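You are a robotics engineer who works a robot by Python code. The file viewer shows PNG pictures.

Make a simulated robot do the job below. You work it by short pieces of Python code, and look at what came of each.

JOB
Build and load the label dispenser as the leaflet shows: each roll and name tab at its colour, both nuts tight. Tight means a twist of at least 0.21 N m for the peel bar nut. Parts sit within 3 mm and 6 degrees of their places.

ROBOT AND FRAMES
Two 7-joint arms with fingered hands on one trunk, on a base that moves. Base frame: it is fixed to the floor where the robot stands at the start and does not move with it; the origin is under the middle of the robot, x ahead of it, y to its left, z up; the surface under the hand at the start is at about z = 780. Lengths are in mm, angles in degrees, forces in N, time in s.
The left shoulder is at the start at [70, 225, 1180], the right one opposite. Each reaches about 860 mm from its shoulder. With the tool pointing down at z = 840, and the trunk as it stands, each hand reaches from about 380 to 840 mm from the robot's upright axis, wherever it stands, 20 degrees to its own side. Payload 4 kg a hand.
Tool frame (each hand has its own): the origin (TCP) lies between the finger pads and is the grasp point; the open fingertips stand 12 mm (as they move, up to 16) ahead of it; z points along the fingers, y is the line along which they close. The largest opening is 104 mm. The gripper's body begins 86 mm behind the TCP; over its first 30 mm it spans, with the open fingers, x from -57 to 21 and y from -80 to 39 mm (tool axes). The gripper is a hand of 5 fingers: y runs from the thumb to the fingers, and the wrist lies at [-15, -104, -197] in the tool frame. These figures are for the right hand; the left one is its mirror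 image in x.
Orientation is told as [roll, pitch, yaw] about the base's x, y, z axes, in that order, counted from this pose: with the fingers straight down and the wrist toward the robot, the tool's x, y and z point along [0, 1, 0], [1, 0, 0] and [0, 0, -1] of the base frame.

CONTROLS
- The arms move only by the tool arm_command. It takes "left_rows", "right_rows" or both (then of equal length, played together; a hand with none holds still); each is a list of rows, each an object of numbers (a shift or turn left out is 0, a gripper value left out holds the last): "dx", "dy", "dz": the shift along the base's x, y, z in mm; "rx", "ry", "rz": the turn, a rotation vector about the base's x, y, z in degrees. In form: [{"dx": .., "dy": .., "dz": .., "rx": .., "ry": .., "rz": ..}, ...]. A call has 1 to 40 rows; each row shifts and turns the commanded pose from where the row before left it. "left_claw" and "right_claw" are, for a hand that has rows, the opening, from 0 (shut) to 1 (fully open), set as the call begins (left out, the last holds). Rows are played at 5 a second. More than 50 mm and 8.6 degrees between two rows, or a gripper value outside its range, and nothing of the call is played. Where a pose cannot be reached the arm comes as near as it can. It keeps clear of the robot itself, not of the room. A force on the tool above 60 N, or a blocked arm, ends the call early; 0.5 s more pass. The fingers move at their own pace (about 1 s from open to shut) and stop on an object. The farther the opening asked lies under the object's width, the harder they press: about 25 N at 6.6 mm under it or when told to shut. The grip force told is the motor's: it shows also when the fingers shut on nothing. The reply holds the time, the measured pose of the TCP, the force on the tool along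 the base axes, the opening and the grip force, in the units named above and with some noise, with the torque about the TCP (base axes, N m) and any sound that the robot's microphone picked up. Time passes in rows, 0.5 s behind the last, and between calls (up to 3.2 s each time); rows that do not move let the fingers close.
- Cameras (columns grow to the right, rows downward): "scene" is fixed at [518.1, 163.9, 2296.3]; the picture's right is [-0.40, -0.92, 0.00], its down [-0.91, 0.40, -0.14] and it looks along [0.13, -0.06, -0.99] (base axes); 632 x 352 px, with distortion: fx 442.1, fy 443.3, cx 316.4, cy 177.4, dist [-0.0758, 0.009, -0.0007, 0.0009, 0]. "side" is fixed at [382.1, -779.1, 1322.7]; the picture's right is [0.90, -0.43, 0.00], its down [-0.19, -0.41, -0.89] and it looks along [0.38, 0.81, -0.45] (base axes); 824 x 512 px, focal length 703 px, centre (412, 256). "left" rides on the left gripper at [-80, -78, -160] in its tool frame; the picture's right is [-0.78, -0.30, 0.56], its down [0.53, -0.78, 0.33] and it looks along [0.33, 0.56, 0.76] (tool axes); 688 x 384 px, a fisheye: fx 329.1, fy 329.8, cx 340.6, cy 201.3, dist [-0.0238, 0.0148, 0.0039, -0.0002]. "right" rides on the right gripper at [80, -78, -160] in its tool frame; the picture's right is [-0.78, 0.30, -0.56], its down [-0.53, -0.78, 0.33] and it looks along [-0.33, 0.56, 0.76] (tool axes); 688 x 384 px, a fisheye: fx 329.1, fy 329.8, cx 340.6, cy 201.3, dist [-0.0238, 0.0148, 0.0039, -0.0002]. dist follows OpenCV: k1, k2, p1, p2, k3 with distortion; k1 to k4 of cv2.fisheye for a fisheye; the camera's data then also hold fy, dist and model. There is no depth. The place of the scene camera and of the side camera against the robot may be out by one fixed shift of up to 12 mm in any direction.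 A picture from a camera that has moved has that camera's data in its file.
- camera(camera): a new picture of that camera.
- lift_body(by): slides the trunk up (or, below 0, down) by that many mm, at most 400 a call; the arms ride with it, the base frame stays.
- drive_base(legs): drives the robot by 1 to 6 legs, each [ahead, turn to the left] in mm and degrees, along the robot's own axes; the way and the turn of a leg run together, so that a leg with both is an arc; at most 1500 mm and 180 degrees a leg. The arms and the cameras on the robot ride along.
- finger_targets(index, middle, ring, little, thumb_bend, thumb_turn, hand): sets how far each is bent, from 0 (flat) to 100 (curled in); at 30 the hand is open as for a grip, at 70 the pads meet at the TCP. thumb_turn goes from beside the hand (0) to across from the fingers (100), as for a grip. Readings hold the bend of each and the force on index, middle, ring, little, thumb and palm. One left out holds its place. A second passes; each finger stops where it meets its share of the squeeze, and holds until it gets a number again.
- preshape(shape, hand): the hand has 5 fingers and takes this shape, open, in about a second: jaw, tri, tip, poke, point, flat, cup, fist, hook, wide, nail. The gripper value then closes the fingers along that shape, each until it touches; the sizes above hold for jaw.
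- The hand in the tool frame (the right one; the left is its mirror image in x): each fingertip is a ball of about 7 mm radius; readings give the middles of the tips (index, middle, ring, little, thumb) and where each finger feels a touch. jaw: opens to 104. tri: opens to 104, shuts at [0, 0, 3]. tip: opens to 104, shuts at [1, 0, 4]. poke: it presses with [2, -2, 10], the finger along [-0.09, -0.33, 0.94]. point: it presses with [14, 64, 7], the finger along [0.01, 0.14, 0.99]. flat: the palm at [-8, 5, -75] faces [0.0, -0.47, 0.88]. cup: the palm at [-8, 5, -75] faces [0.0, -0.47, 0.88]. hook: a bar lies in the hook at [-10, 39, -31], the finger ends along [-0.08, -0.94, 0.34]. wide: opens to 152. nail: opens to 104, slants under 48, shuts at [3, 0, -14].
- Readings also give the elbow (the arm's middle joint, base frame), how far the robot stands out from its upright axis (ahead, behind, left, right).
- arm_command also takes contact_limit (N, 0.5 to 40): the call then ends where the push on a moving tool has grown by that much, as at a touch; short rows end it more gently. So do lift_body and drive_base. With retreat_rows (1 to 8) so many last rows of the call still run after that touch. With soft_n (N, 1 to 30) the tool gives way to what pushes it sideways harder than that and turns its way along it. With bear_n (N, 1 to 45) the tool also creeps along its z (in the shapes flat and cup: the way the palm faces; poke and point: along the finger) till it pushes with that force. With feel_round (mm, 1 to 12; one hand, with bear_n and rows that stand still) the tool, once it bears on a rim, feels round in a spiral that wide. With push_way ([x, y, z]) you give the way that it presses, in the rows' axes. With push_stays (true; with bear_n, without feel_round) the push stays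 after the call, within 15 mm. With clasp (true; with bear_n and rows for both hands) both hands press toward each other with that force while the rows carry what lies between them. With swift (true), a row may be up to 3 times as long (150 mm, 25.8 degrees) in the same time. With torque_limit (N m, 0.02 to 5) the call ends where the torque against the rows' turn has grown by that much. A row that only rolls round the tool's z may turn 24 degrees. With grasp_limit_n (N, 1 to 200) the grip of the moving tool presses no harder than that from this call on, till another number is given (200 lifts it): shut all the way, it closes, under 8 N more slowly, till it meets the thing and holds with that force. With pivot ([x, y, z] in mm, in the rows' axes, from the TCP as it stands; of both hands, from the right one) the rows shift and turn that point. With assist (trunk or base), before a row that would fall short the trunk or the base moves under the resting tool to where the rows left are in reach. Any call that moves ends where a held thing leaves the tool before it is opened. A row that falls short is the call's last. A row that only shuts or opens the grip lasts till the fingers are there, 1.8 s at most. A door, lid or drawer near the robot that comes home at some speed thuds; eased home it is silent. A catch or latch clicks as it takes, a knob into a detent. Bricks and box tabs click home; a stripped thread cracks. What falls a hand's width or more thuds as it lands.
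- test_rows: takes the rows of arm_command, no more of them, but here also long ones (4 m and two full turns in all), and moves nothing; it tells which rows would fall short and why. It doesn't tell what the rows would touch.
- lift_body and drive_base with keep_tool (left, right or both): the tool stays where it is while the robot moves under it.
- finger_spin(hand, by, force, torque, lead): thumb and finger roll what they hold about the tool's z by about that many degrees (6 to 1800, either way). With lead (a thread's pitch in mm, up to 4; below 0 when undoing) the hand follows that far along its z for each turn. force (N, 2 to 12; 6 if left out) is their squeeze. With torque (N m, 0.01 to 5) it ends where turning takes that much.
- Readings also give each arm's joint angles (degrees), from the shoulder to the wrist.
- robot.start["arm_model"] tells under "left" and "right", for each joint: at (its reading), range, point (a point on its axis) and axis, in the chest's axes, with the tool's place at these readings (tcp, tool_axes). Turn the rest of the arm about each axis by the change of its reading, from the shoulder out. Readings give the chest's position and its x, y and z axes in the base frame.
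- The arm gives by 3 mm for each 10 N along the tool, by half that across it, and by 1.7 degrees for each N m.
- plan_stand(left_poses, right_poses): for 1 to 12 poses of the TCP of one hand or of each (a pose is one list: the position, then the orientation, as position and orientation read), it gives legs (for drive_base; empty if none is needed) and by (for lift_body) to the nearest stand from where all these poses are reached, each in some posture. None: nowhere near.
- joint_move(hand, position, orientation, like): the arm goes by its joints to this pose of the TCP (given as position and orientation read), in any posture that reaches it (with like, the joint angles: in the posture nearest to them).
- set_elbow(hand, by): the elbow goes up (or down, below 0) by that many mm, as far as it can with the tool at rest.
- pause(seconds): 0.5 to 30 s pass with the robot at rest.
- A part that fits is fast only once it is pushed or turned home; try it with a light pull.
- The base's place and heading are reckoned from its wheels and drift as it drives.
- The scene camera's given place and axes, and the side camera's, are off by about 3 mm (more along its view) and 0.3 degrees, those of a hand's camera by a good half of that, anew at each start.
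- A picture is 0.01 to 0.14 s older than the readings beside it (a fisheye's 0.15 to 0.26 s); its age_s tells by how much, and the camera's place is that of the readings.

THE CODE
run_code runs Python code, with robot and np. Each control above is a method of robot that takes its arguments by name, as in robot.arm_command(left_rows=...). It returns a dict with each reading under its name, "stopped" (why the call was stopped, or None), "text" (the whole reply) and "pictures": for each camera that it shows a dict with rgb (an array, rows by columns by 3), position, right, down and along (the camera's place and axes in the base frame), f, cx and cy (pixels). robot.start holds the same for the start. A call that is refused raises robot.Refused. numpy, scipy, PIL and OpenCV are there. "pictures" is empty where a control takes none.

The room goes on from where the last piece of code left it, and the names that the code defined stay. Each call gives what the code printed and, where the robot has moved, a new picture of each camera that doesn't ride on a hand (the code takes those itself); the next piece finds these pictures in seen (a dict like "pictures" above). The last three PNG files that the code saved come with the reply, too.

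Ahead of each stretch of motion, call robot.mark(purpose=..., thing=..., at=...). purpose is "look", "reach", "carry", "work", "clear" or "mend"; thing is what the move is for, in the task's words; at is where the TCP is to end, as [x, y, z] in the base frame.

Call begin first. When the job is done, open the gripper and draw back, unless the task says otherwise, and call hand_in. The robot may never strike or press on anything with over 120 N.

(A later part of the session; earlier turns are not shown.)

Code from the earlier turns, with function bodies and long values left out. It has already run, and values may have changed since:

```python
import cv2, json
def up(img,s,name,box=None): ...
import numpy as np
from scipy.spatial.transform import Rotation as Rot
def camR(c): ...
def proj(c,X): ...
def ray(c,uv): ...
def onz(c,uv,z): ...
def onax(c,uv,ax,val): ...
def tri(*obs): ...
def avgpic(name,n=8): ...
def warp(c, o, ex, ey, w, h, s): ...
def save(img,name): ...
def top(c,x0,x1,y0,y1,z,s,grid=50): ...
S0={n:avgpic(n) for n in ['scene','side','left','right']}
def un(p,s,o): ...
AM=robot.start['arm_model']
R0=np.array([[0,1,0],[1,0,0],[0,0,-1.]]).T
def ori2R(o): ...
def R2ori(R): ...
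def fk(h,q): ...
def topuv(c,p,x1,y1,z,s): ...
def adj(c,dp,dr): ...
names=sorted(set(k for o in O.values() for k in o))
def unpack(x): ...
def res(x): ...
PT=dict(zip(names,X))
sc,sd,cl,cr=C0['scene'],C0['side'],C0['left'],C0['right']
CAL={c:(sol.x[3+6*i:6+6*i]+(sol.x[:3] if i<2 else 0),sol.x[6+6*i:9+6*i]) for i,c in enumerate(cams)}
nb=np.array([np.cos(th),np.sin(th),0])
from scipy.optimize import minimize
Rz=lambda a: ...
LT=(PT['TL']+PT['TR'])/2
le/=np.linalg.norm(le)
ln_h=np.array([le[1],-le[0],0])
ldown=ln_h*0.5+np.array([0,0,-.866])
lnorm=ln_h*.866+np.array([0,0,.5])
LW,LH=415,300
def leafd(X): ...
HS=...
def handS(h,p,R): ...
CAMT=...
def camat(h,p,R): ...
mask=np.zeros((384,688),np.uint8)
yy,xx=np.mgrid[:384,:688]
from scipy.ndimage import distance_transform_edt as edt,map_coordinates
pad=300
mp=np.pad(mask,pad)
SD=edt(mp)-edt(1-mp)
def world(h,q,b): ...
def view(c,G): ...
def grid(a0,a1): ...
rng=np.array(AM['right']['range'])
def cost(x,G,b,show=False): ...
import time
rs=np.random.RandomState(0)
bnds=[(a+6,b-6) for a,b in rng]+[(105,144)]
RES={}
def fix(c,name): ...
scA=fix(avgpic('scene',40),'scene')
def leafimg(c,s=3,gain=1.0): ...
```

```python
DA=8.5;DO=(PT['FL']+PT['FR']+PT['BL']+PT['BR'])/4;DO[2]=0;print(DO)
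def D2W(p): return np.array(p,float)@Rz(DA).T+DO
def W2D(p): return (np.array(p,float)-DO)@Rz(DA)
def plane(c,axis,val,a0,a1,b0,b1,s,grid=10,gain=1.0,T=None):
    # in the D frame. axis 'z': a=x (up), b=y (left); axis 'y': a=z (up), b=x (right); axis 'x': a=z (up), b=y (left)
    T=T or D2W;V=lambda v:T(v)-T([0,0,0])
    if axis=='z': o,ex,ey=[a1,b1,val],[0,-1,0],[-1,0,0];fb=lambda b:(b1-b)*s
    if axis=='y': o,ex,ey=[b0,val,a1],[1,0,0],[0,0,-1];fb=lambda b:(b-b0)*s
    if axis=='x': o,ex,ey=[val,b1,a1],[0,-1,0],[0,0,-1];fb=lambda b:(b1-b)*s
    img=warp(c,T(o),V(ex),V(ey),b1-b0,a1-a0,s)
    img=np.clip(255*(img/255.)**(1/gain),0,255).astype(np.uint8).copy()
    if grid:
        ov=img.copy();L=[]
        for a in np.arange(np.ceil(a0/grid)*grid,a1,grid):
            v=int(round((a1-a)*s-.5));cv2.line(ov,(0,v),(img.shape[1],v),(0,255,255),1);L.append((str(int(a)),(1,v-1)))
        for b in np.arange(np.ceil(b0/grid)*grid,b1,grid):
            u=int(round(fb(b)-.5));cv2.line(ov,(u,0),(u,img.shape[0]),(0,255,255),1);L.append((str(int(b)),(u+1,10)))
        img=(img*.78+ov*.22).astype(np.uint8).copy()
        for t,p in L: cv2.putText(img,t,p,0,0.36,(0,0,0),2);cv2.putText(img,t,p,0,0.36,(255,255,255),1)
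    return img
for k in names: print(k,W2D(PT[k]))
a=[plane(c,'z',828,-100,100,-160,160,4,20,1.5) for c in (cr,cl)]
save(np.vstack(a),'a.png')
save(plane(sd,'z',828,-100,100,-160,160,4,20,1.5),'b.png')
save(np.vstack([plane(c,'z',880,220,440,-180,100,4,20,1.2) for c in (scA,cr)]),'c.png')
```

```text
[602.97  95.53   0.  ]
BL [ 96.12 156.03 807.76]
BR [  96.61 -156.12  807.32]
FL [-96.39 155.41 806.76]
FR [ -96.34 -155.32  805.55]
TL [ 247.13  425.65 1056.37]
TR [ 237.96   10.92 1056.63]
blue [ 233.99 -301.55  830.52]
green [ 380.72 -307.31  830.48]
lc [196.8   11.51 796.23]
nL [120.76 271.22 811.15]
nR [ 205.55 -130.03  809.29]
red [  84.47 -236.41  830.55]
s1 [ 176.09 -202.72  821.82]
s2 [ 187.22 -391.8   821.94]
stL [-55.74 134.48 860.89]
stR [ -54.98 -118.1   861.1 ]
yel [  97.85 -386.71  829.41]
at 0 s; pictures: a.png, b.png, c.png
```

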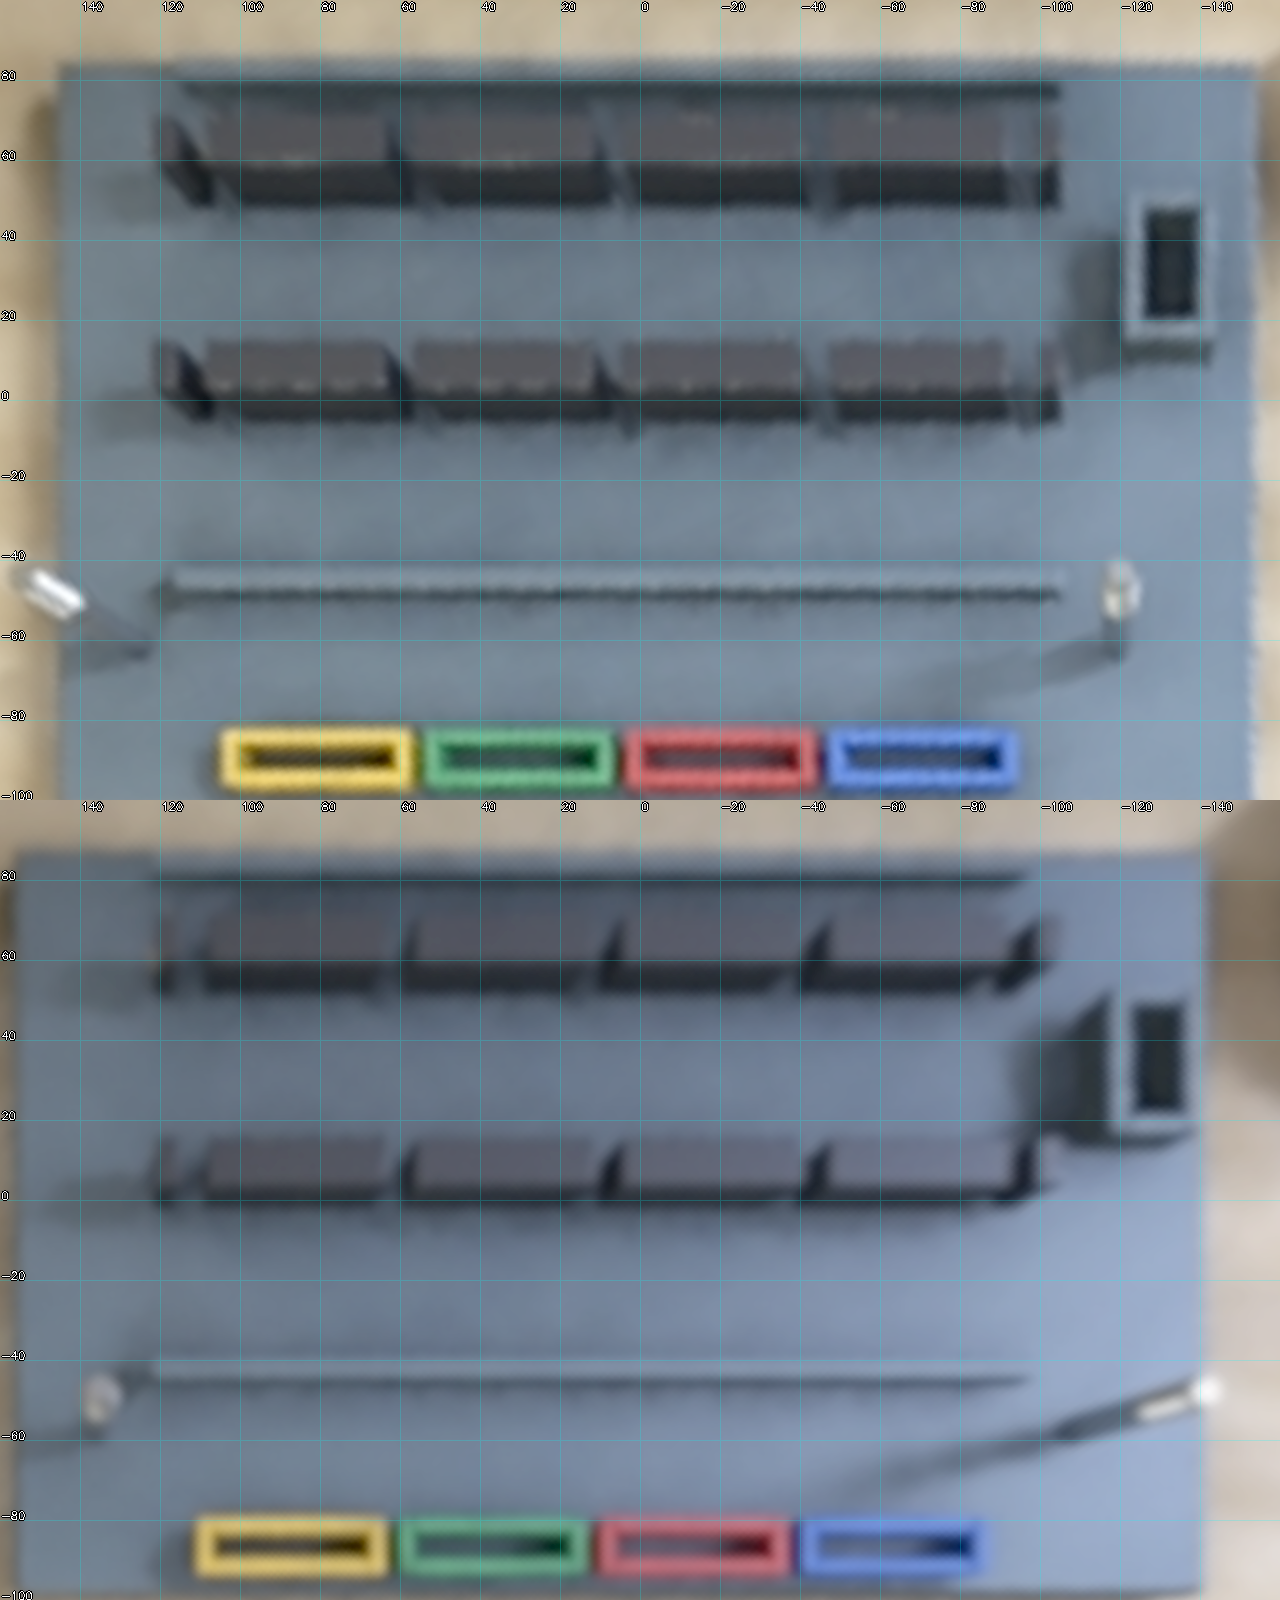

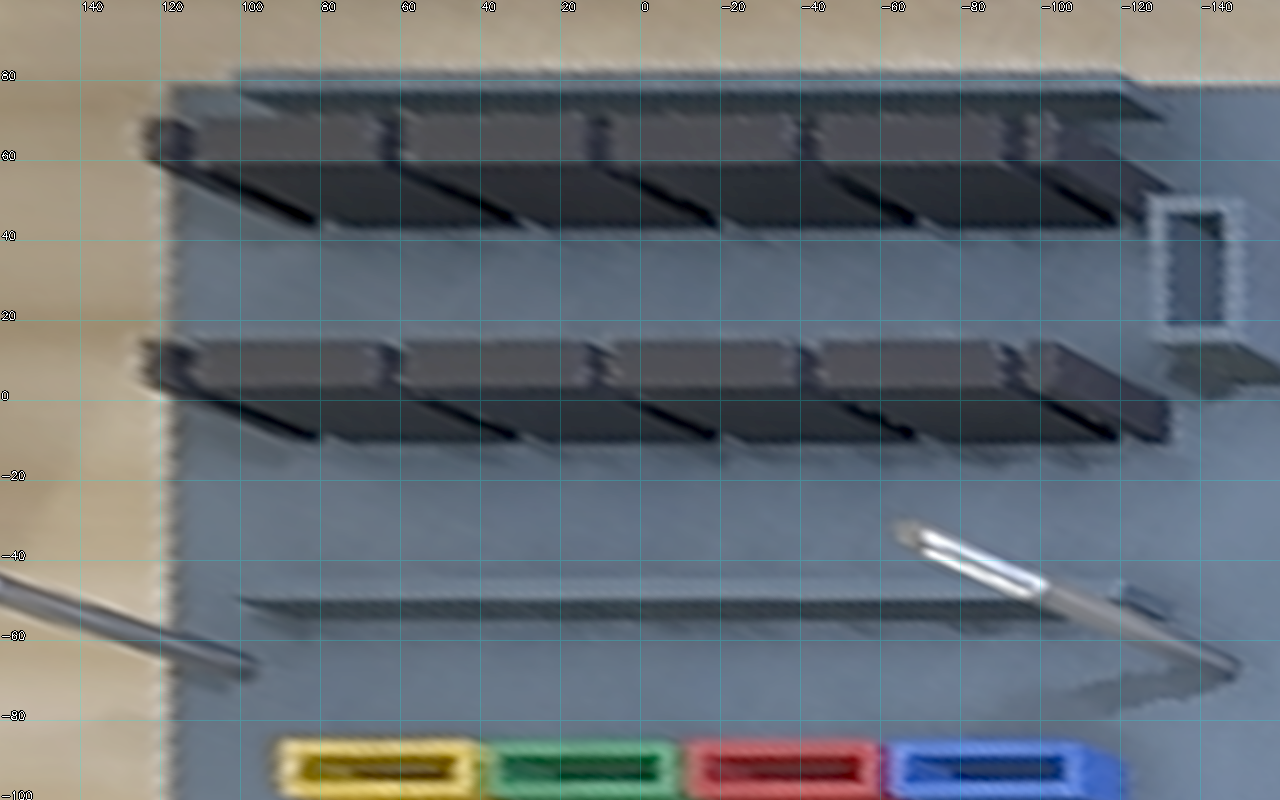

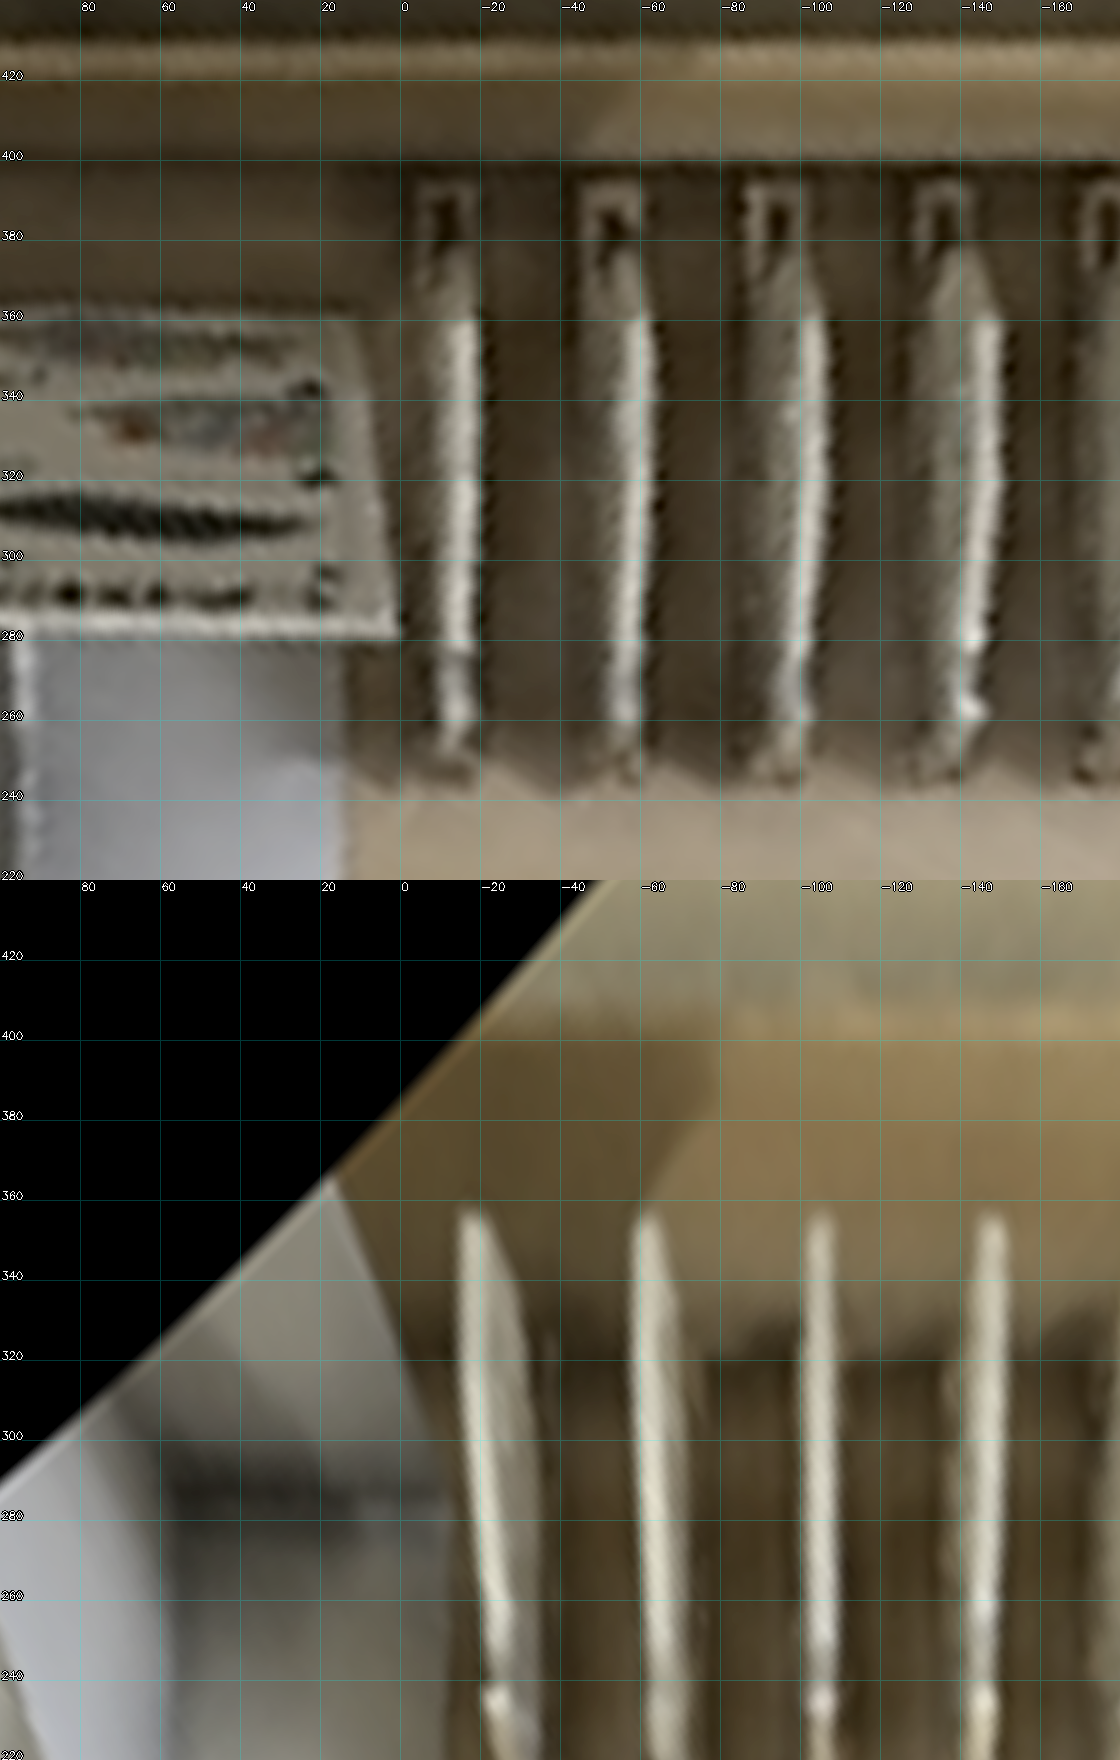

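```python
sdA=fix(avgpic('side',20),'side')
save(plane(sdA,'y',-190.5,785,900,235,410,8,10,1.3),'a.png')
save(np.vstack([plane(c,'z',800,-130,220,130,470,2.5,20,1.1) for c in (scA,cl)]),'b.png')
up(sdA['rgb'],8,'c.png',(145,165,325,250))
```

```text
at 0 s; pictures: a.png, b.png, c.png
```

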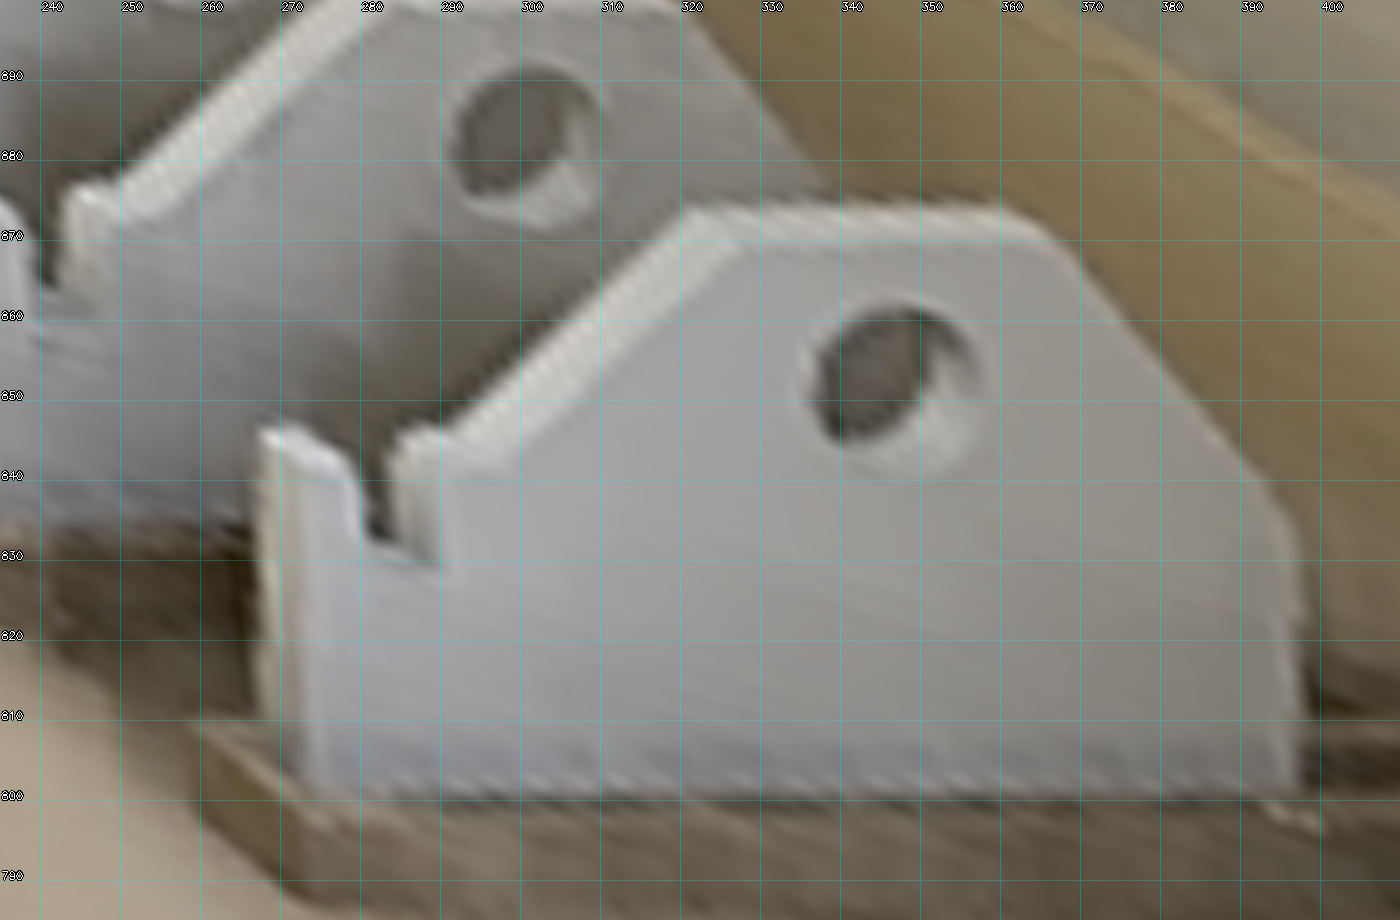

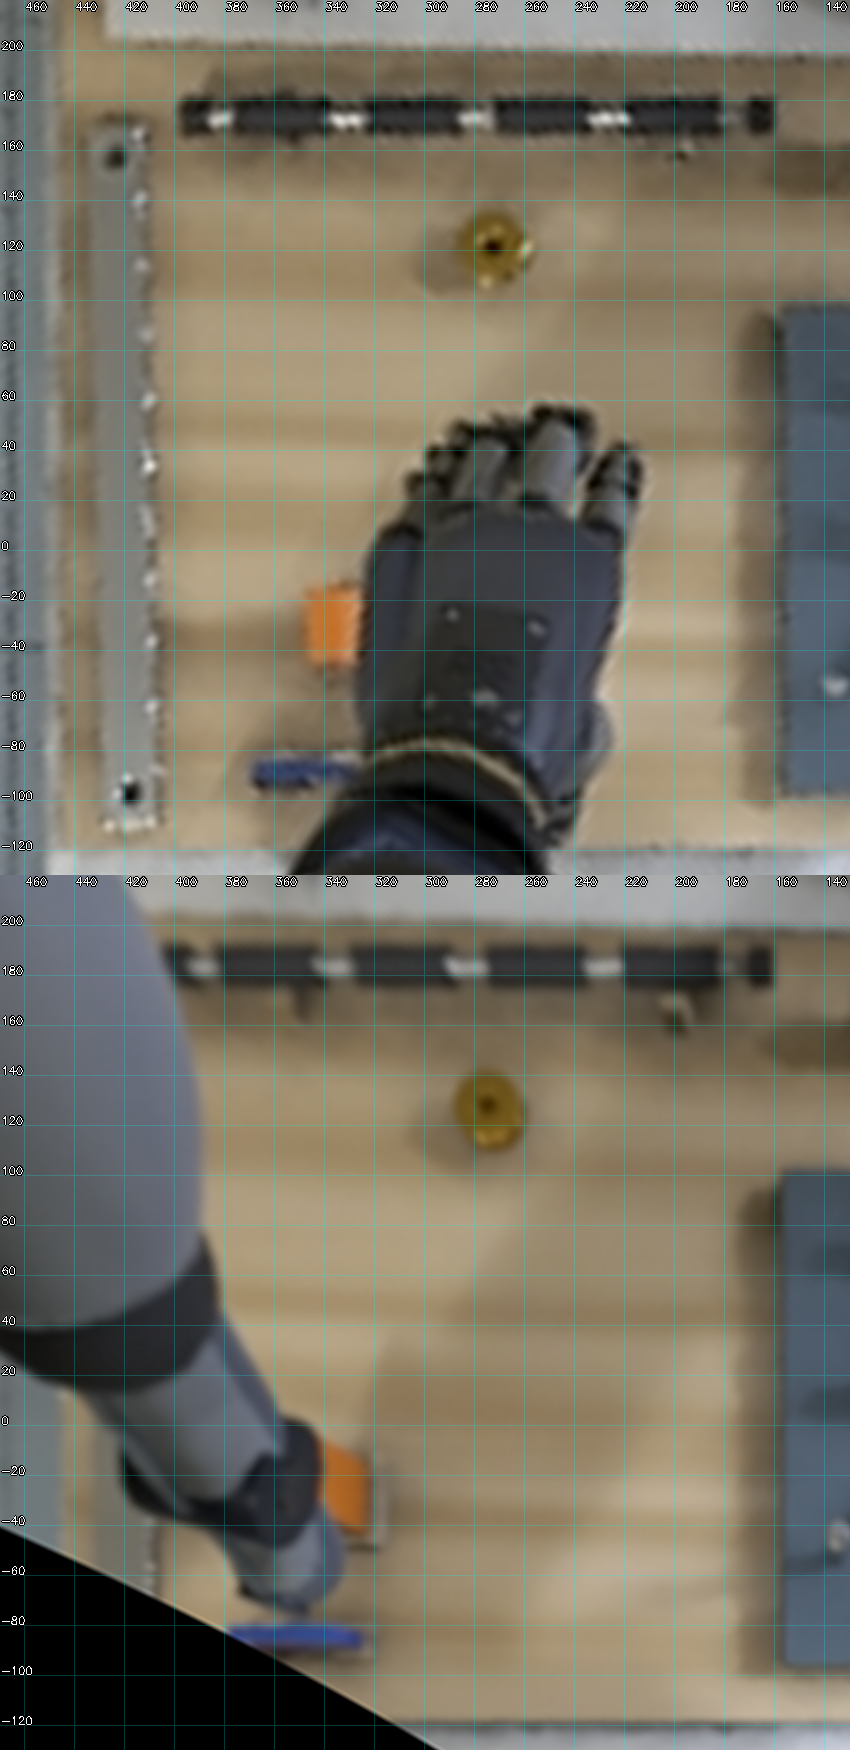

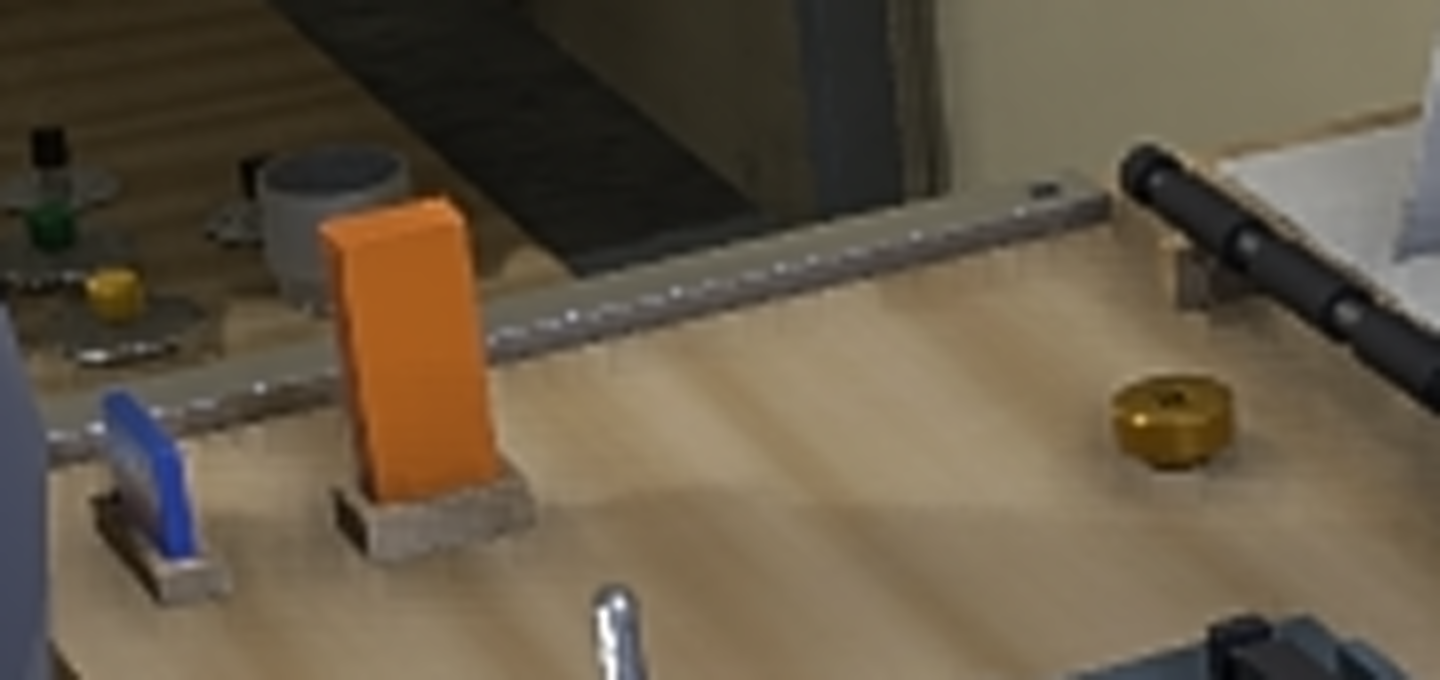

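```python
Z={}
for h in ['left','right']:
    m=AM[h];R=np.eye(3);ax=[]
    for i in range(7):
        a=np.array(m['axis'][i]);a=a/np.linalg.norm(a);ax.append(R@a);R=R@Rot.from_rotvec(-a*np.radians(m['at'][i])).as_matrix()
    p,Rt,pts=fk(h,np.zeros(7));Z[h]=dict(ax=np.round(ax),p=p,R=Rt,pts=pts);print(h,np.array(ax).round(2).tolist(),pts[[1,3,5]].tolist(),p)
def rotv(a,t):
    a=np.asarray(a,float);t=np.asarray(t,float);K=np.array([[0,-a[2],a[1]],[a[2],0,-a[0]],[-a[1],a[0],0]])
    return np.eye(3)+np.sin(t)[...,None,None]*K+(1-np.cos(t))[...,None,None]*(K@K)
def dec(Rm,axes):
    L='XYZ';idx=[int(np.argmax(abs(a))) for a in axes];sg=np.array([a[i] for a,i in zip(axes,idx)])
    e=Rot.from_matrix(Rm).as_euler(''.join(L[i] for i in idx),degrees=True)
    e2=np.c_[e[:,0]+180,(-e[:,1] if idx[0]==idx[2] else 180-e[:,1]),e[:,2]+180]
    w=lambda v:(v+180)%360-180
    return [w(e*sg),w(e2*sg)]
from scipy.optimize import brentq
import warnings;warnings.filterwarnings('ignore')
def iks(h,p,R,b,n=72):
    B=Rz(b[2]);p=(np.array(p)-[b[0],b[1],b[3]])@B;R=B.T@R;z=Z[h];S,E,W=z['pts'][[1,3,5]]
    Rw=R@z['R'].T;w=p+Rw@(W-z['p'])-S;d=np.linalg.norm(w)
    f=lambda t:np.linalg.norm(E-S+rotv(z['ax'][3],np.radians(t))@(W-E))-d
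    if f(9)<0 or f(144)>0: return None,d,None
    q4=brentq(f,9,144);R4=rotv(z['ax'][3],np.radians(q4));w0=E-S+R4@(W-E)
    Ra=Rot.align_vectors([w/d],[w0/d])[0].as_matrix();Rs=rotv(w/d,np.linspace(0,2*np.pi,n,endpoint=False))@Ra
    Rr=np.swapaxes(Rs@R4,1,2)@Rw;Q=[];El=[]
    for a in dec(Rs,z['ax'][:3]):
        for c in dec(Rr,z['ax'][4:]): Q.append(np.c_[a,np.full(n,q4),c]);El.append((Rs@(E-S)+S)@B.T+[b[0],b[1],b[3]])
    return np.vstack(Q),d,np.vstack(El)
def best(h,p,R,b,neg=True):
    Q,d,El=iks(h,p,R,b)
    if Q is None: return -99,d,None,None
    rg=np.array(AM[h]['range']);mg=np.minimum(Q-rg[:,0],rg[:,1]-Q);mg[:,3]=np.maximum(mg[:,3],30)
    m=mg.min(1)-100*(El[:,2]<950)-(100*(Q[:,5]>0) if neg else 0);i=np.argmax(m);return m[i],d,Q[i],El[i]
def RD(yaw=0,lean=0,pitch=0):
    # yaw about z in the D frame; lean about the closing axis (+: tool x goes up); pitch about tool x
    return Rz(DA+yaw)@Rot.from_euler('x',lean,degrees=True).as_matrix()@Rot.from_euler('y',pitch,degrees=True).as_matrix()@R0
print(best('right',robot.start['right_position'],R0,[0,0,0,1180]))
KP={'d1':([350,-17,860],RD(90)),'d3':([345,-102,860],RD(90,-15)),'d5':([345,-187,860],RD(90,-15)),'p1':([45,113,872],RD(90)),'p3':([45,9,872],RD(90,-15)),'p5':([45,-95,872],RD(90,-15)),
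'green':([381,-307,815],RD(85,-45)),'blue':([234,-301,815],RD(60,-45)),'red':([84,-236,815],RD(60,-45)),'yel':([98,-387,815],RD(40,-45)),'r1':([37,87,867],RD(0,45)),'r4':([37,-69,867],RD(0,45))}
for b in [(166,98,60),(165,120,50),(172,70,45),(178,30,40),(180,20,30)]:
    print(b)
    for z in [1080,1150,1220,1290]:
        print('  ',z,' '.join('%s:%d/%d'%(k,*best('right',D2W(v[0]),v[1],[*b,z])[:2]) for k,v in KP.items()))
```

```text
left [[0.0, -1.0, -0.0], [1.0, 0.0, 0.0], [-0.0, -0.0, 1.0], [0.0, -1.0, -0.0], [-0.0, -0.0, 1.0], [0.0, -1.0, -0.0], [-0.0, -0.0, 1.0]] [[69.79449900177528, 224.89999973288587, 0.10267114120578924], [89.89560057234718, 224.96507362527657, -329.88963651074005], [69.96627755153366, 225.01814344858732, -639.8650479516115]] [  34.7   210.08 -860.24]
right [[0.0, -1.0, -0.0], [-1.0, 0.0, -0.0], [0.0, 0.0, -1.0], [0.0, -1.0, -0.0], [0.0, 0.0, -1.0], [0.0, -1.0, -0.0], [0.0, 0.0, -1.0]] [[69.80697261228187, -225.09999936186094, 0.09361860937556798], [89.91479504171663, -225.03058408142613, -329.8951748852213], [70.03475145369951, -225.03433258443042, -639.9109552258378]] [  34.8  -209.92 -860.27]
(np.float64(30.0), np.float64(358.8986984385657), array([ 132.93,   39.99, -112.15,  119.17,   84.95,  -71.8 ,   79.11]), array([ 268.88, -422.91, 1354.84]))
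(166, 98, 60)
   1080 d1:37/586 d3:41/554 d5:37/588 p1:30/273 p3:-99/234 p5:15/285 green:30/605 blue:23/433 red:25/300 yel:22/385 r1:-99/173 r4:22/261
   1150 d1:41/593 d3:37/561 d5:32/595 p1:30/285 p3:21/248 p5:21/297 green:31/622 blue:32/457 red:30/333 yel:25/411 r1:-99/216 r4:29/291
   1220 d1:41/608 d3:44/577 d5:39/610 p1:30/312 p3:30/279 p5:27/324 green:-99/646 blue:32/489 red:30/376 yel:26/447 r1:20/270 r4:30/333
   1290 d1:30/630 d3:45/601 d5:30/633 p1:30/351 p3:30/323 p5:30/362 green:-99/677 blue:39/529 red:34/427 yel:30/490 r1:20/331 r4:30/384
(165, 120, 50)
   1080 d1:36/600 d3:43/564 d5:37/596 p1:30/291 p3:24/245 p5:11/289 green:42/608 blue:23/434 red:26/295 yel:23/378 r1:-99/183 r4:27/259
   1150 d1:39/606 d3:47/571 d5:41/603 p1:30/302 p3:29/258 p5:17/300 green:30/625 blue:34/457 red:30/329 yel:34/405 r1:-99/224 r4:30/290
   1220 d1:33/621 d3:50/587 d5:36/618 p1:30/328 p3:30/288 p5:25/327 green:-99/649 blue:39/490 red:30/373 yel:36/442 r1:26/277 r4:30/332
   1290 d1:-99/643 d3:40/611 d5:30/640 p1:30/365 p3:30/331 p5:30/365 green:-99/679 blue:44/529 red:23/424 yel:31/485 r1:26/336 r4:28/383
(172, 70, 45)
   1080 d1:38/605 d3:48/559 d5:42/581 p1:30/319 p3:30/248 p5:24/267 green:53/580 blue:28/400 red:30/254 yel:26/329 r1:-99/195 r4:-99/225
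   1150 d1:39/612 d3:51/566 d5:46/588 p1:30/329 p3:30/262 p5:28/280 green:44/597 blue:37/426 red:30/292 yel:30/360 r1:-99/234 r4:25/259
   1220 d1:30/626 d3:54/582 d5:44/603 p1:30/353 p3:30/292 p5:30/308 green:30/623 blue:48/460 red:30/341 yel:34/400 r1:30/285 r4:26/306
   1290 d1:-99/648 d3:43/606 d5:30/626 p1:31/388 p3:30/334 p5:30/348 green:-99/654 blue:45/502 red:33/396 yel:29/448 r1:30/343 r4:26/361
(178, 30, 40)
   1080 d1:35/619 d3:50/564 d5:45/577 p1:30/354 p3:30/268 p5:30/265 green:61/564 blue:30/382 red:-99/232 yel:30/296 r1:-99/224 r4:-99/212
   1150 d1:30/625 d3:53/571 d5:48/585 p1:30/363 p3:30/281 p5:30/277 green:52/582 blue:36/409 red:30/274 yel:30/329 r1:30/259 r4:22/248
   1220 d1:30/640 d3:52/587 d5:46/600 p1:30/385 p3:30/309 p5:30/306 green:39/608 blue:44/445 red:30/325 yel:30/373 r1:30/305 r4:29/297
   1290 d1:-99/661 d3:40/610 d5:32/623 p1:38/417 p3:30/349 p5:30/346 green:13/640 blue:56/488 red:30/382 yel:39/424 r1:30/360 r4:30/353
(180, 20, 30)
   1080 d1:-99/651 d3:49/591 d5:44/598 p1:33/398 p3:30/307 p5:30/290 green:57/575 blue:32/393 red:30/241 yel:30/292 r1:30/266 r4:-99/231
   1150 d1:-99/658 d3:47/598 d5:43/605 p1:35/406 p3:30/318 p5:30/302 green:49/593 blue:38/418 red:30/281 yel:30/326 r1:30/295 r4:30/265
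   1220 d1:-99/671 d3:39/613 d5:34/620 p1:40/426 p3:30/343 p5:30/328 green:35/618 blue:46/454 red:30/332 yel:30/370 r1:30/337 r4:30/311
   1290 d1:-99/691 d3:30/635 d5:-99/642 p1:47/455 p3:30/380 p5:30/366 green:-99/650 blue:58/496 red:31/388 yel:39/422 r1:31/387 r4:30/364
at 0 s; pictures: none, as the robot has not moved
```

```python
mask=np.zeros((384,688),np.uint8)
cv2.fillPoly(mask,[np.array([(0,0),(688,0),(688,260),(560,240),(440,135),(370,165),(330,215),(310,270),(340,330),(380,384),(0,384)])],1)
mask[np.hypot(xx-340.6,yy-201.3)>360]=0;mask[[0,-1],:]=0;mask[:,[0,-1]]=0
mp=np.pad(mask,pad);SD=edt(mp)-edt(1-mp)
HS=np.array([[-15,-104,-197,52],[80,-78,-160,28],[35,-85,-165,15],[-15,-70,-150,42],[-15,-35,-115,45],[-15,0,-95,42],[0,25,-70,25],[-35,25,-75,25],[5,35,-35,16],[-35,35,-40,20],[6,19,3,10],[-28,20,0,10],[-43,20,-15,10],[0,-45,-70,25],[0,-35,-30,14],[0,-20,2,10]],float)
b=(170,77,48);bn2=list(bnds);bn2[7]=(122,122.01)
for nm,G in [('A',grid(-195,195)),('R',grid(-195,-5)),('L',grid(5,195))]:
    out=[]
    for i in range(20):
        x0=np.r_[np.array([90,30,-60,50,90,-80,70])+rs.randn(7)*[15,20,30,15,50,20,60],122];x0=np.clip(x0,[a for a,_ in bn2],[a for _,a in bn2])
        s=minimize(cost,x0,args=(G,b),bounds=bn2,method='SLSQP',options=dict(maxiter=120));out.append((s.fun,s.x))
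    out.sort(key=lambda a:a[0]);print('==',b,nm,[round(float(o[0]),2) for o in out]);RES[b,nm]=out
    for o in out[:4]: cost(o[1],G,b,True)
```

```text
== (170, 77, 48) A [0.26, 0.34, 0.35, 0.35, 0.35, 0.35, 0.35, 0.37, 0.38, 0.48, 0.52, 0.54, 0.54, 0.55, 0.56, 0.64, 0.65, 0.73, 0.75, 0.97]
J 0.2623624497665972 q [ 111.52   32.66 -128.24   38.83  128.7  -109.    104.49] z 1220.1000000000001 
 p [ 829.99  285.52 1107.79] [-26.88  36.09 -71.88] cam [ 966.48  330.45 1239.84] wall 30.369790064985523 leaf 29.880634068468183 vis 1.0 res 0.50508648253142 0.7987751280267874 elbow [ 687.79   69.2  1313.61]
J 0.3409748983177803 q [ 103.48   17.82 -112.02   22.66  113.55 -109.    121.9 ] z 1220.1000000000001 
 p [ 824.26  385.58 1102.11] [-15.1   30.68 -78.55] cam [ 941.04  408.1  1256.83] wall 45.72817136208994 leaf 30.31647098531797 vis 1.0 res 0.44034411456154876 0.7424374816219991 elbow [ 655.23  154.91 1287.4 ]
J 0.34933239330226795 q [  90.68   25.36  -61.12   29.86   87.83 -106.4    95.5 ] z 1220.0 
 p [ 805.89  417.68 1112.54] [ -5.14  59.35 -43.73] cam [ 936.74  422.6  1257.24] wall 48.15334236081503 leaf 29.972436605341578 vis 1.0 res 0.43717936593625756 0.7375734839715644 elbow [ 681.69  121.4  1233.38]
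J 0.3511386077234854 q [  87.32   24.1   -44.6    27.66   77.11 -109.     91.37] z 1220.1000000000001 
 p [ 809.16  415.91 1116.83] [ -1.81  64.53 -39.64] cam [ 946.98  412.12 1254.94] wall 39.32616777912608 leaf 29.86413246454302 vis 1.0 res 0.4578237761333694 0.7512663475820227 elbow [ 680.18  125.11 1220.08]
== (170, 77, 48) R [-0.04, 0.07, 0.08, 0.09, 0.14, 0.17, 0.23, 0.26, 0.26, 0.27, 0.28, 0.28, 0.31, 0.32, 0.32, 0.36, 0.39, 0.47, 0.59, 0.67]
J -0.03611976295655636 q [  90.2    45.45  -83.42   41.53   76.09 -107.78   59.21] z 1220.1000000000001 
 p [ 906.04  178.37 1029.57] [-19.27  34.36 -28.38] cam [ 972.27  288.44 1176.48] wall 29.958722293255732 leaf 32.275532194343114 vis 1.0 res 0.6172915048412334 1.0957936586174029 elbow [ 712.76   12.84 1223.3 ]
J 0.06655626266949989 q [  80.31   27.34  -41.97   25.51   27.21 -109.     10.8 ] z 1220.1000000000001 
 p [ 910.23  208.64 1012.57] [-26.83  39.25   6.45] cam [ 901.14  352.13 1144.53] wall 29.289365479841194 leaf 29.75208517267673 vis 0.9375 res 0.4853635452319177 1.1201702761099879 elbow [ 686.83  105.95 1184.53]
J 0.08395967989668178 q [ 60.35  64.95 -59.18  44.59 109.98 -90.7   16.17] z 1220.1000000000001 
 p [879.1   99.28 943.78] [41.14 45.71 35.17] cam [ 961.81  102.5  1120.51] wall 33.09113678526671 leaf 29.673195623558605 vis 1.0 res 0.48857698804179406 1.0002705228387905 elbow [ 694.44 -112.81 1152.21]
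J 0.0875861484613667 q [ 91.65  70.84 -97.57  58.81 108.56 -87.32  62.16] z 1220.0 
 p [895.07 103.2  993.27] [  7.8   51.05 -21.9 ] cam [ 993.25  125.75 1160.41] wall 29.821975083654934 leaf 29.694881419396182 vis 1.0 res 0.5370678602305647 0.9670394362625374 elbow [ 695.82 -131.54 1221.01]
== (170, 77, 48) L [0.05, 0.1, 0.11, 0.11, 0.13, 0.15, 0.15, 0.26, 0.26, 0.28, 0.29, 0.3, 0.32, 0.36, 0.37, 0.38, 0.4, 0.42, 0.53, 0.75]
J 0.04987893499300827 q [  83.35   18.68  -28.29   20.     29.09 -100.48   54.18] z 1220.1000000000001 
 p [ 886.81  355.03 1021.89] [ -0.74  35.32 -15.58] cam [ 936.05  426.5  1196.68] wall 46.92470124610418 leaf 30.026839540313674 vis 1.0 res 0.5667888722678771 1.0146809286492742 elbow [ 666.99  148.09 1201.18]
J 0.09806662970586323 q [ 87.4   26.03 -65.88  25.97  68.92 -95.32  55.4 ] z 1220.1000000000001 
 p [ 882.75  356.53 1028.82] [ 2.98 36.22 -7.59] cam [ 925.86  423.   1207.17] wall 47.486960453524034 leaf 29.79911187601337 vis 1.0 res 0.536111123463467 0.9684186713692409 elbow [ 683.21  118.71 1214.52]
J 0.1056202200731878 q [  81.39   30.02  -54.34   40.03   57.81 -101.24   79.92] z 1220.0999705931615 
 p [ 881.6   353.73 1028.88] [  2.06  33.96 -27.21] cam [ 938.86  407.7  1207.47] wall 47.9409609839048 leaf 29.63603465466737 vis 1.0 res 0.5407726549454241 0.959271618679788 elbow [ 691.78   94.45 1187.71]
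J 0.11036842164091251 q [  85.37   30.56  -63.22   39.53   62.42 -104.79   82.62] z 1220.0810356008594 
 p [ 876.91  337.79 1039.95] [ -3.93  31.63 -32.5 ] cam [ 937.83  406.62 1212.1 ] wall 49.10188678880627 leaf 29.79067486724525 vis 1.0 res 0.5403364810550995 0.9496768938081821 elbow [ 693.29   94.05 1205.5 ]
at 0 s; pictures: none, as the robot has not moved
```

```python
from scipy.spatial.transform import Slerp
from scipy.ndimage import gaussian_filter1d
ST=dict(robot.start)
def upd(r,show=None):
    for k,v in r.items():
        if k not in('pictures',): ST[k]=v
    if show: rep(show)
    return r
def pose(h): return np.array(ST[h+'_position'],float),ori2R(ST[h+'_orientation'])
def rep(h):
    p,R=pose(h)
    print('t',ST['time_s'],h,'D',W2D(p),'ori',R2ori(Rz(-DA)@R),'F',np.array(ST[h+'_ft_force'])@Rz(DA),'M',np.array(ST[h+'_moment'])@Rz(DA),'w',ST[h+'_grip_width'],'gf',ST[h+'_grip_force'],'ff',ST[h+'_finger forces'],'\n   q',ST[h+'_joint angles'],'elb',ST[h+'_elbow'],'stopped',ST['stopped'])
def mkpath(p0,R0_,wps,v=40,w=7,rnd=0.6,ease=True):
    # wps: list of (pos,R or None[,v]); returns list of poses, one a row
    P=[np.array(p0,float)];Rs=[R0_];T=[0]
    for wp in wps:
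        p=np.array(wp[0],float);R=Rs[-1] if wp[1] is None else wp[1];vv=wp[2] if len(wp)>2 else v
        dt=max(np.linalg.norm(p-P[-1])/vv,np.degrees(Rot.from_matrix(R@Rs[-1].T).magnitude())/w,1e-3)
        P.append(p);Rs.append(R);T.append(T[-1]+dt)
    P=np.array(P);T=np.array(T);sl=Slerp(T,Rot.from_matrix(np.array(Rs)))
    m=rnd*2 if ease else 0;n=int(np.ceil(T[-1]+m-1e-6));n=max(n,1)
    ts=np.linspace(-m/2,T[-1]+m/2,n+1)[1:];out=[]
    for t in ts:
        tt=np.clip(t+np.linspace(-m/2,m/2,9),0,T[-1])
        out.append((np.array([np.interp(tt,T,P[:,k]).mean() for k in range(3)]),sl(tt).mean().as_matrix()))
    return out
def torows(p0,R0_,path):
    rows=[];p,R=p0,R0_
    for q,Q in path:
        d=q-p;r=np.degrees(Rot.from_matrix(Q@R.T).as_rotvec());rows.append(dict(zip(['dx','dy','dz','rx','ry','rz'],[round(float(a),3) for a in (*d,*r)])));p,R=q,Q
    return rows
def plan(h,wps,**k):
    p,R=pose(h);return torows(p,R,mkpath(p,R,wps,**k))
def go(h,wps,claw=None,v=40,w=7,rnd=0.6,ease=True,still=0,show=True,**kw):
    rows=plan(h,wps,v=v,w=w,rnd=rnd,ease=ease)+[{}]*still
    for i in range(0,len(rows),40):
        a={h+'_rows':rows[i:i+40]}
        if claw is not None and i==0: a[h+'_claw']=claw
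        r=upd(robot.arm_command(**a,**kw))
        if r['stopped']: break
    if show: rep(h)
    return r
def test(h,wps,**k):
    r=robot.test_rows(**{h+'_rows':plan(h,wps,**k)[:40]});print(r['text']);return r
robot.mark(purpose='look',thing='leaflet',at=[882,354,1040])
r=upd(robot.lift_body(by=40))
r=upd(robot.drive_base(legs=[[195,48]]));print(r['text'])
```

```text
time_s: 4.2
left_position: [325.9, 662.1, 1128.7]
left_orientation: [-0.1, 0.0, 46.6]
left_ft_force: [-0.6, -0.4, 0.2]
left_moment: [0.02, -0.04, 0.03]
left_grip_width: 103.7
left_grip_force: 0.1
left_shape: jaw
left_bend: [30.0, 30.0, 30.0, 30.0, 30.0, 97.0]
left_finger forces: [0.0, 0.1, 0.0, 0.1, 0.0, 0.0]
left_fingertips: [[-6.5, 57.9, 3.5], [10.8, 59.2, 4.8], [27.9, 60.2, -0.2], [43.2, 57.3, -18.6], [-0.5, -59.4, 2.6]]
left_joint angles: [52.0, 39.4, -12.8, 114.8, 46.2, -114.8, 27.7]
left_elbow: [59.4, 583.0, 1079.0]
right_position: [607.0, 348.7, 1165.3]
right_orientation: [-0.1, 0.0, 46.5]
right_ft_force: [-0.6, 0.6, 0.4]
right_moment: [-0.01, 0.0, 0.0]
right_grip_width: 103.7
right_grip_force: 0.0
right_shape: jaw
right_bend: [30.0, 30.0, 30.0, 30.0, 30.0, 97.0]
right_finger forces: [0.1, 0.0, 0.0, 0.0, 0.0, 0.1]
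right_fingertips: [[6.3, 58.7, 3.4], [-10.9, 58.0, 4.6], [-28.1, 59.2, 0.1], [-42.3, 56.7, -19.0], [-0.3, -59.0, 2.4]]
right_joint angles: [85.2, 35.8, -55.7, 118.8, 63.0, -110.3, 67.9]
right_elbow: [708.8, 52.1, 1206.9]
trunk travel left (down, up): [-714.0, 226.0]
robot x, y, heading: [171.8, 78.0, 47.0]
stands out: [604.0, 270.0, 509.0, 481.0]
chest position: [175.7, 74.6, 1218.8]
chest axes: [[0.6877, 0.726, 0.0001], [-0.726, 0.6877, 0.0002], [0.0001, -0.0002, 1.0]]
at 4 s; pictures: scene, side
```

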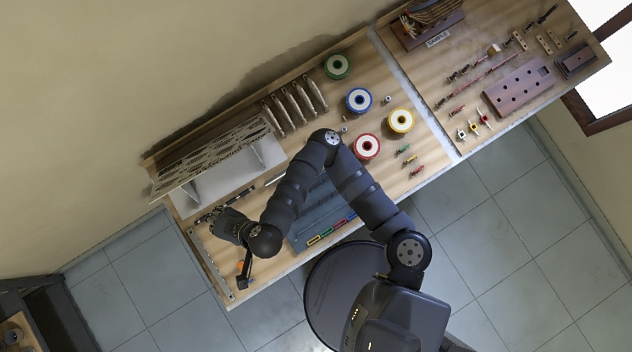

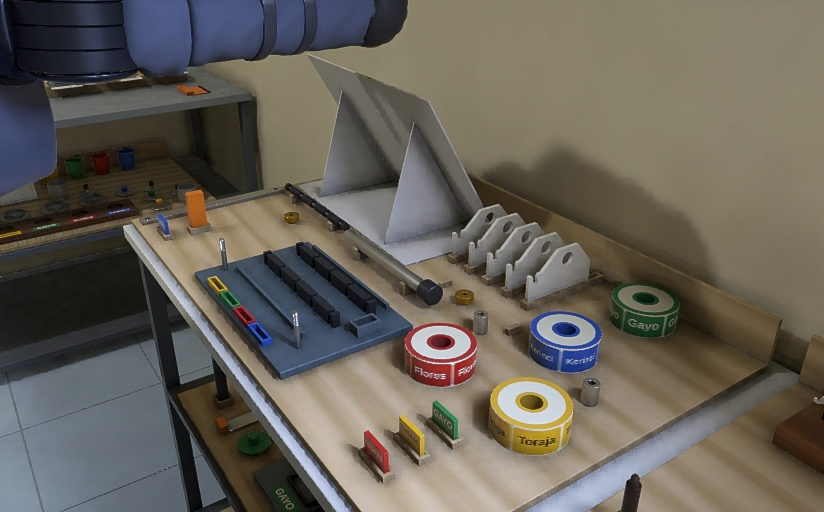

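```python
c1=avgpic('right',4);c1l=avgpic('left',4)
def overlay(c,pts,s=2,box=None,lines=None,gain=1.0,col=(255,0,255)):
    box=box or (0,0,c['rgb'].shape[1],c['rgb'].shape[0])
    img=cv2.resize(c['rgb'][box[1]:box[3],box[0]:box[2]],None,fx=s,fy=s,interpolation=cv2.INTER_CUBIC)
    img=np.clip(255*(img/255.)**(1/gain),0,255).astype(np.uint8).copy()
    f=lambda X:(proj(c,X)-box[:2]+.5)*s-.5
    for k,X in (pts or {}).items():
        u=f(X)[0].round().astype(int)
        if abs(u).max()<1e4: cv2.drawMarker(img,tuple(map(int,u)),col,0,9,1);cv2.putText(img,k,(int(u[0])+4,int(u[1])-4),0,.4,col,1)
    for L in lines or []:
        L=np.array(L,float);L=np.vstack([np.linspace(a,b,6) for a,b in zip(L[:-1],L[1:])])
        cv2.polylines(img,[(f(L)*16).round().astype(np.int32)],False,col,1,cv2.LINE_AA,4)
    return img
save(overlay(c1,PT),'a.png');save(overlay(c1l,PT),'b.png')
Rl=ori2R([-2,33,-22])
wp=[([865,350,1130],ori2R([-2,28,-15])),([880,350,1045],Rl)]
r=test('right',wp)
print(best('right',[880,350,1045],Rl,[175.7,74.6,46.55,1218.8]))
```

```text
every row is in reach
right fingertips at the last pose, as now bent (base frame): [[925.0, 338.0, 1010.0], [919.0, 322.0, 1009.0], [915.0, 305.0, 1013.0], [918.0, 288.0, 1030.0], [832.0, 369.0, 1075.0]]
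(np.float64(26.599232809339142), np.float64(627.389900904557), array([ 101.22,   24.53, -116.1 ,   31.04,  109.22,  -88.4 ,   71.3 ]), array([ 683.43,  107.9 , 1270.04]))
at 4 s; pictures: scene, side, a.png, b.png
```

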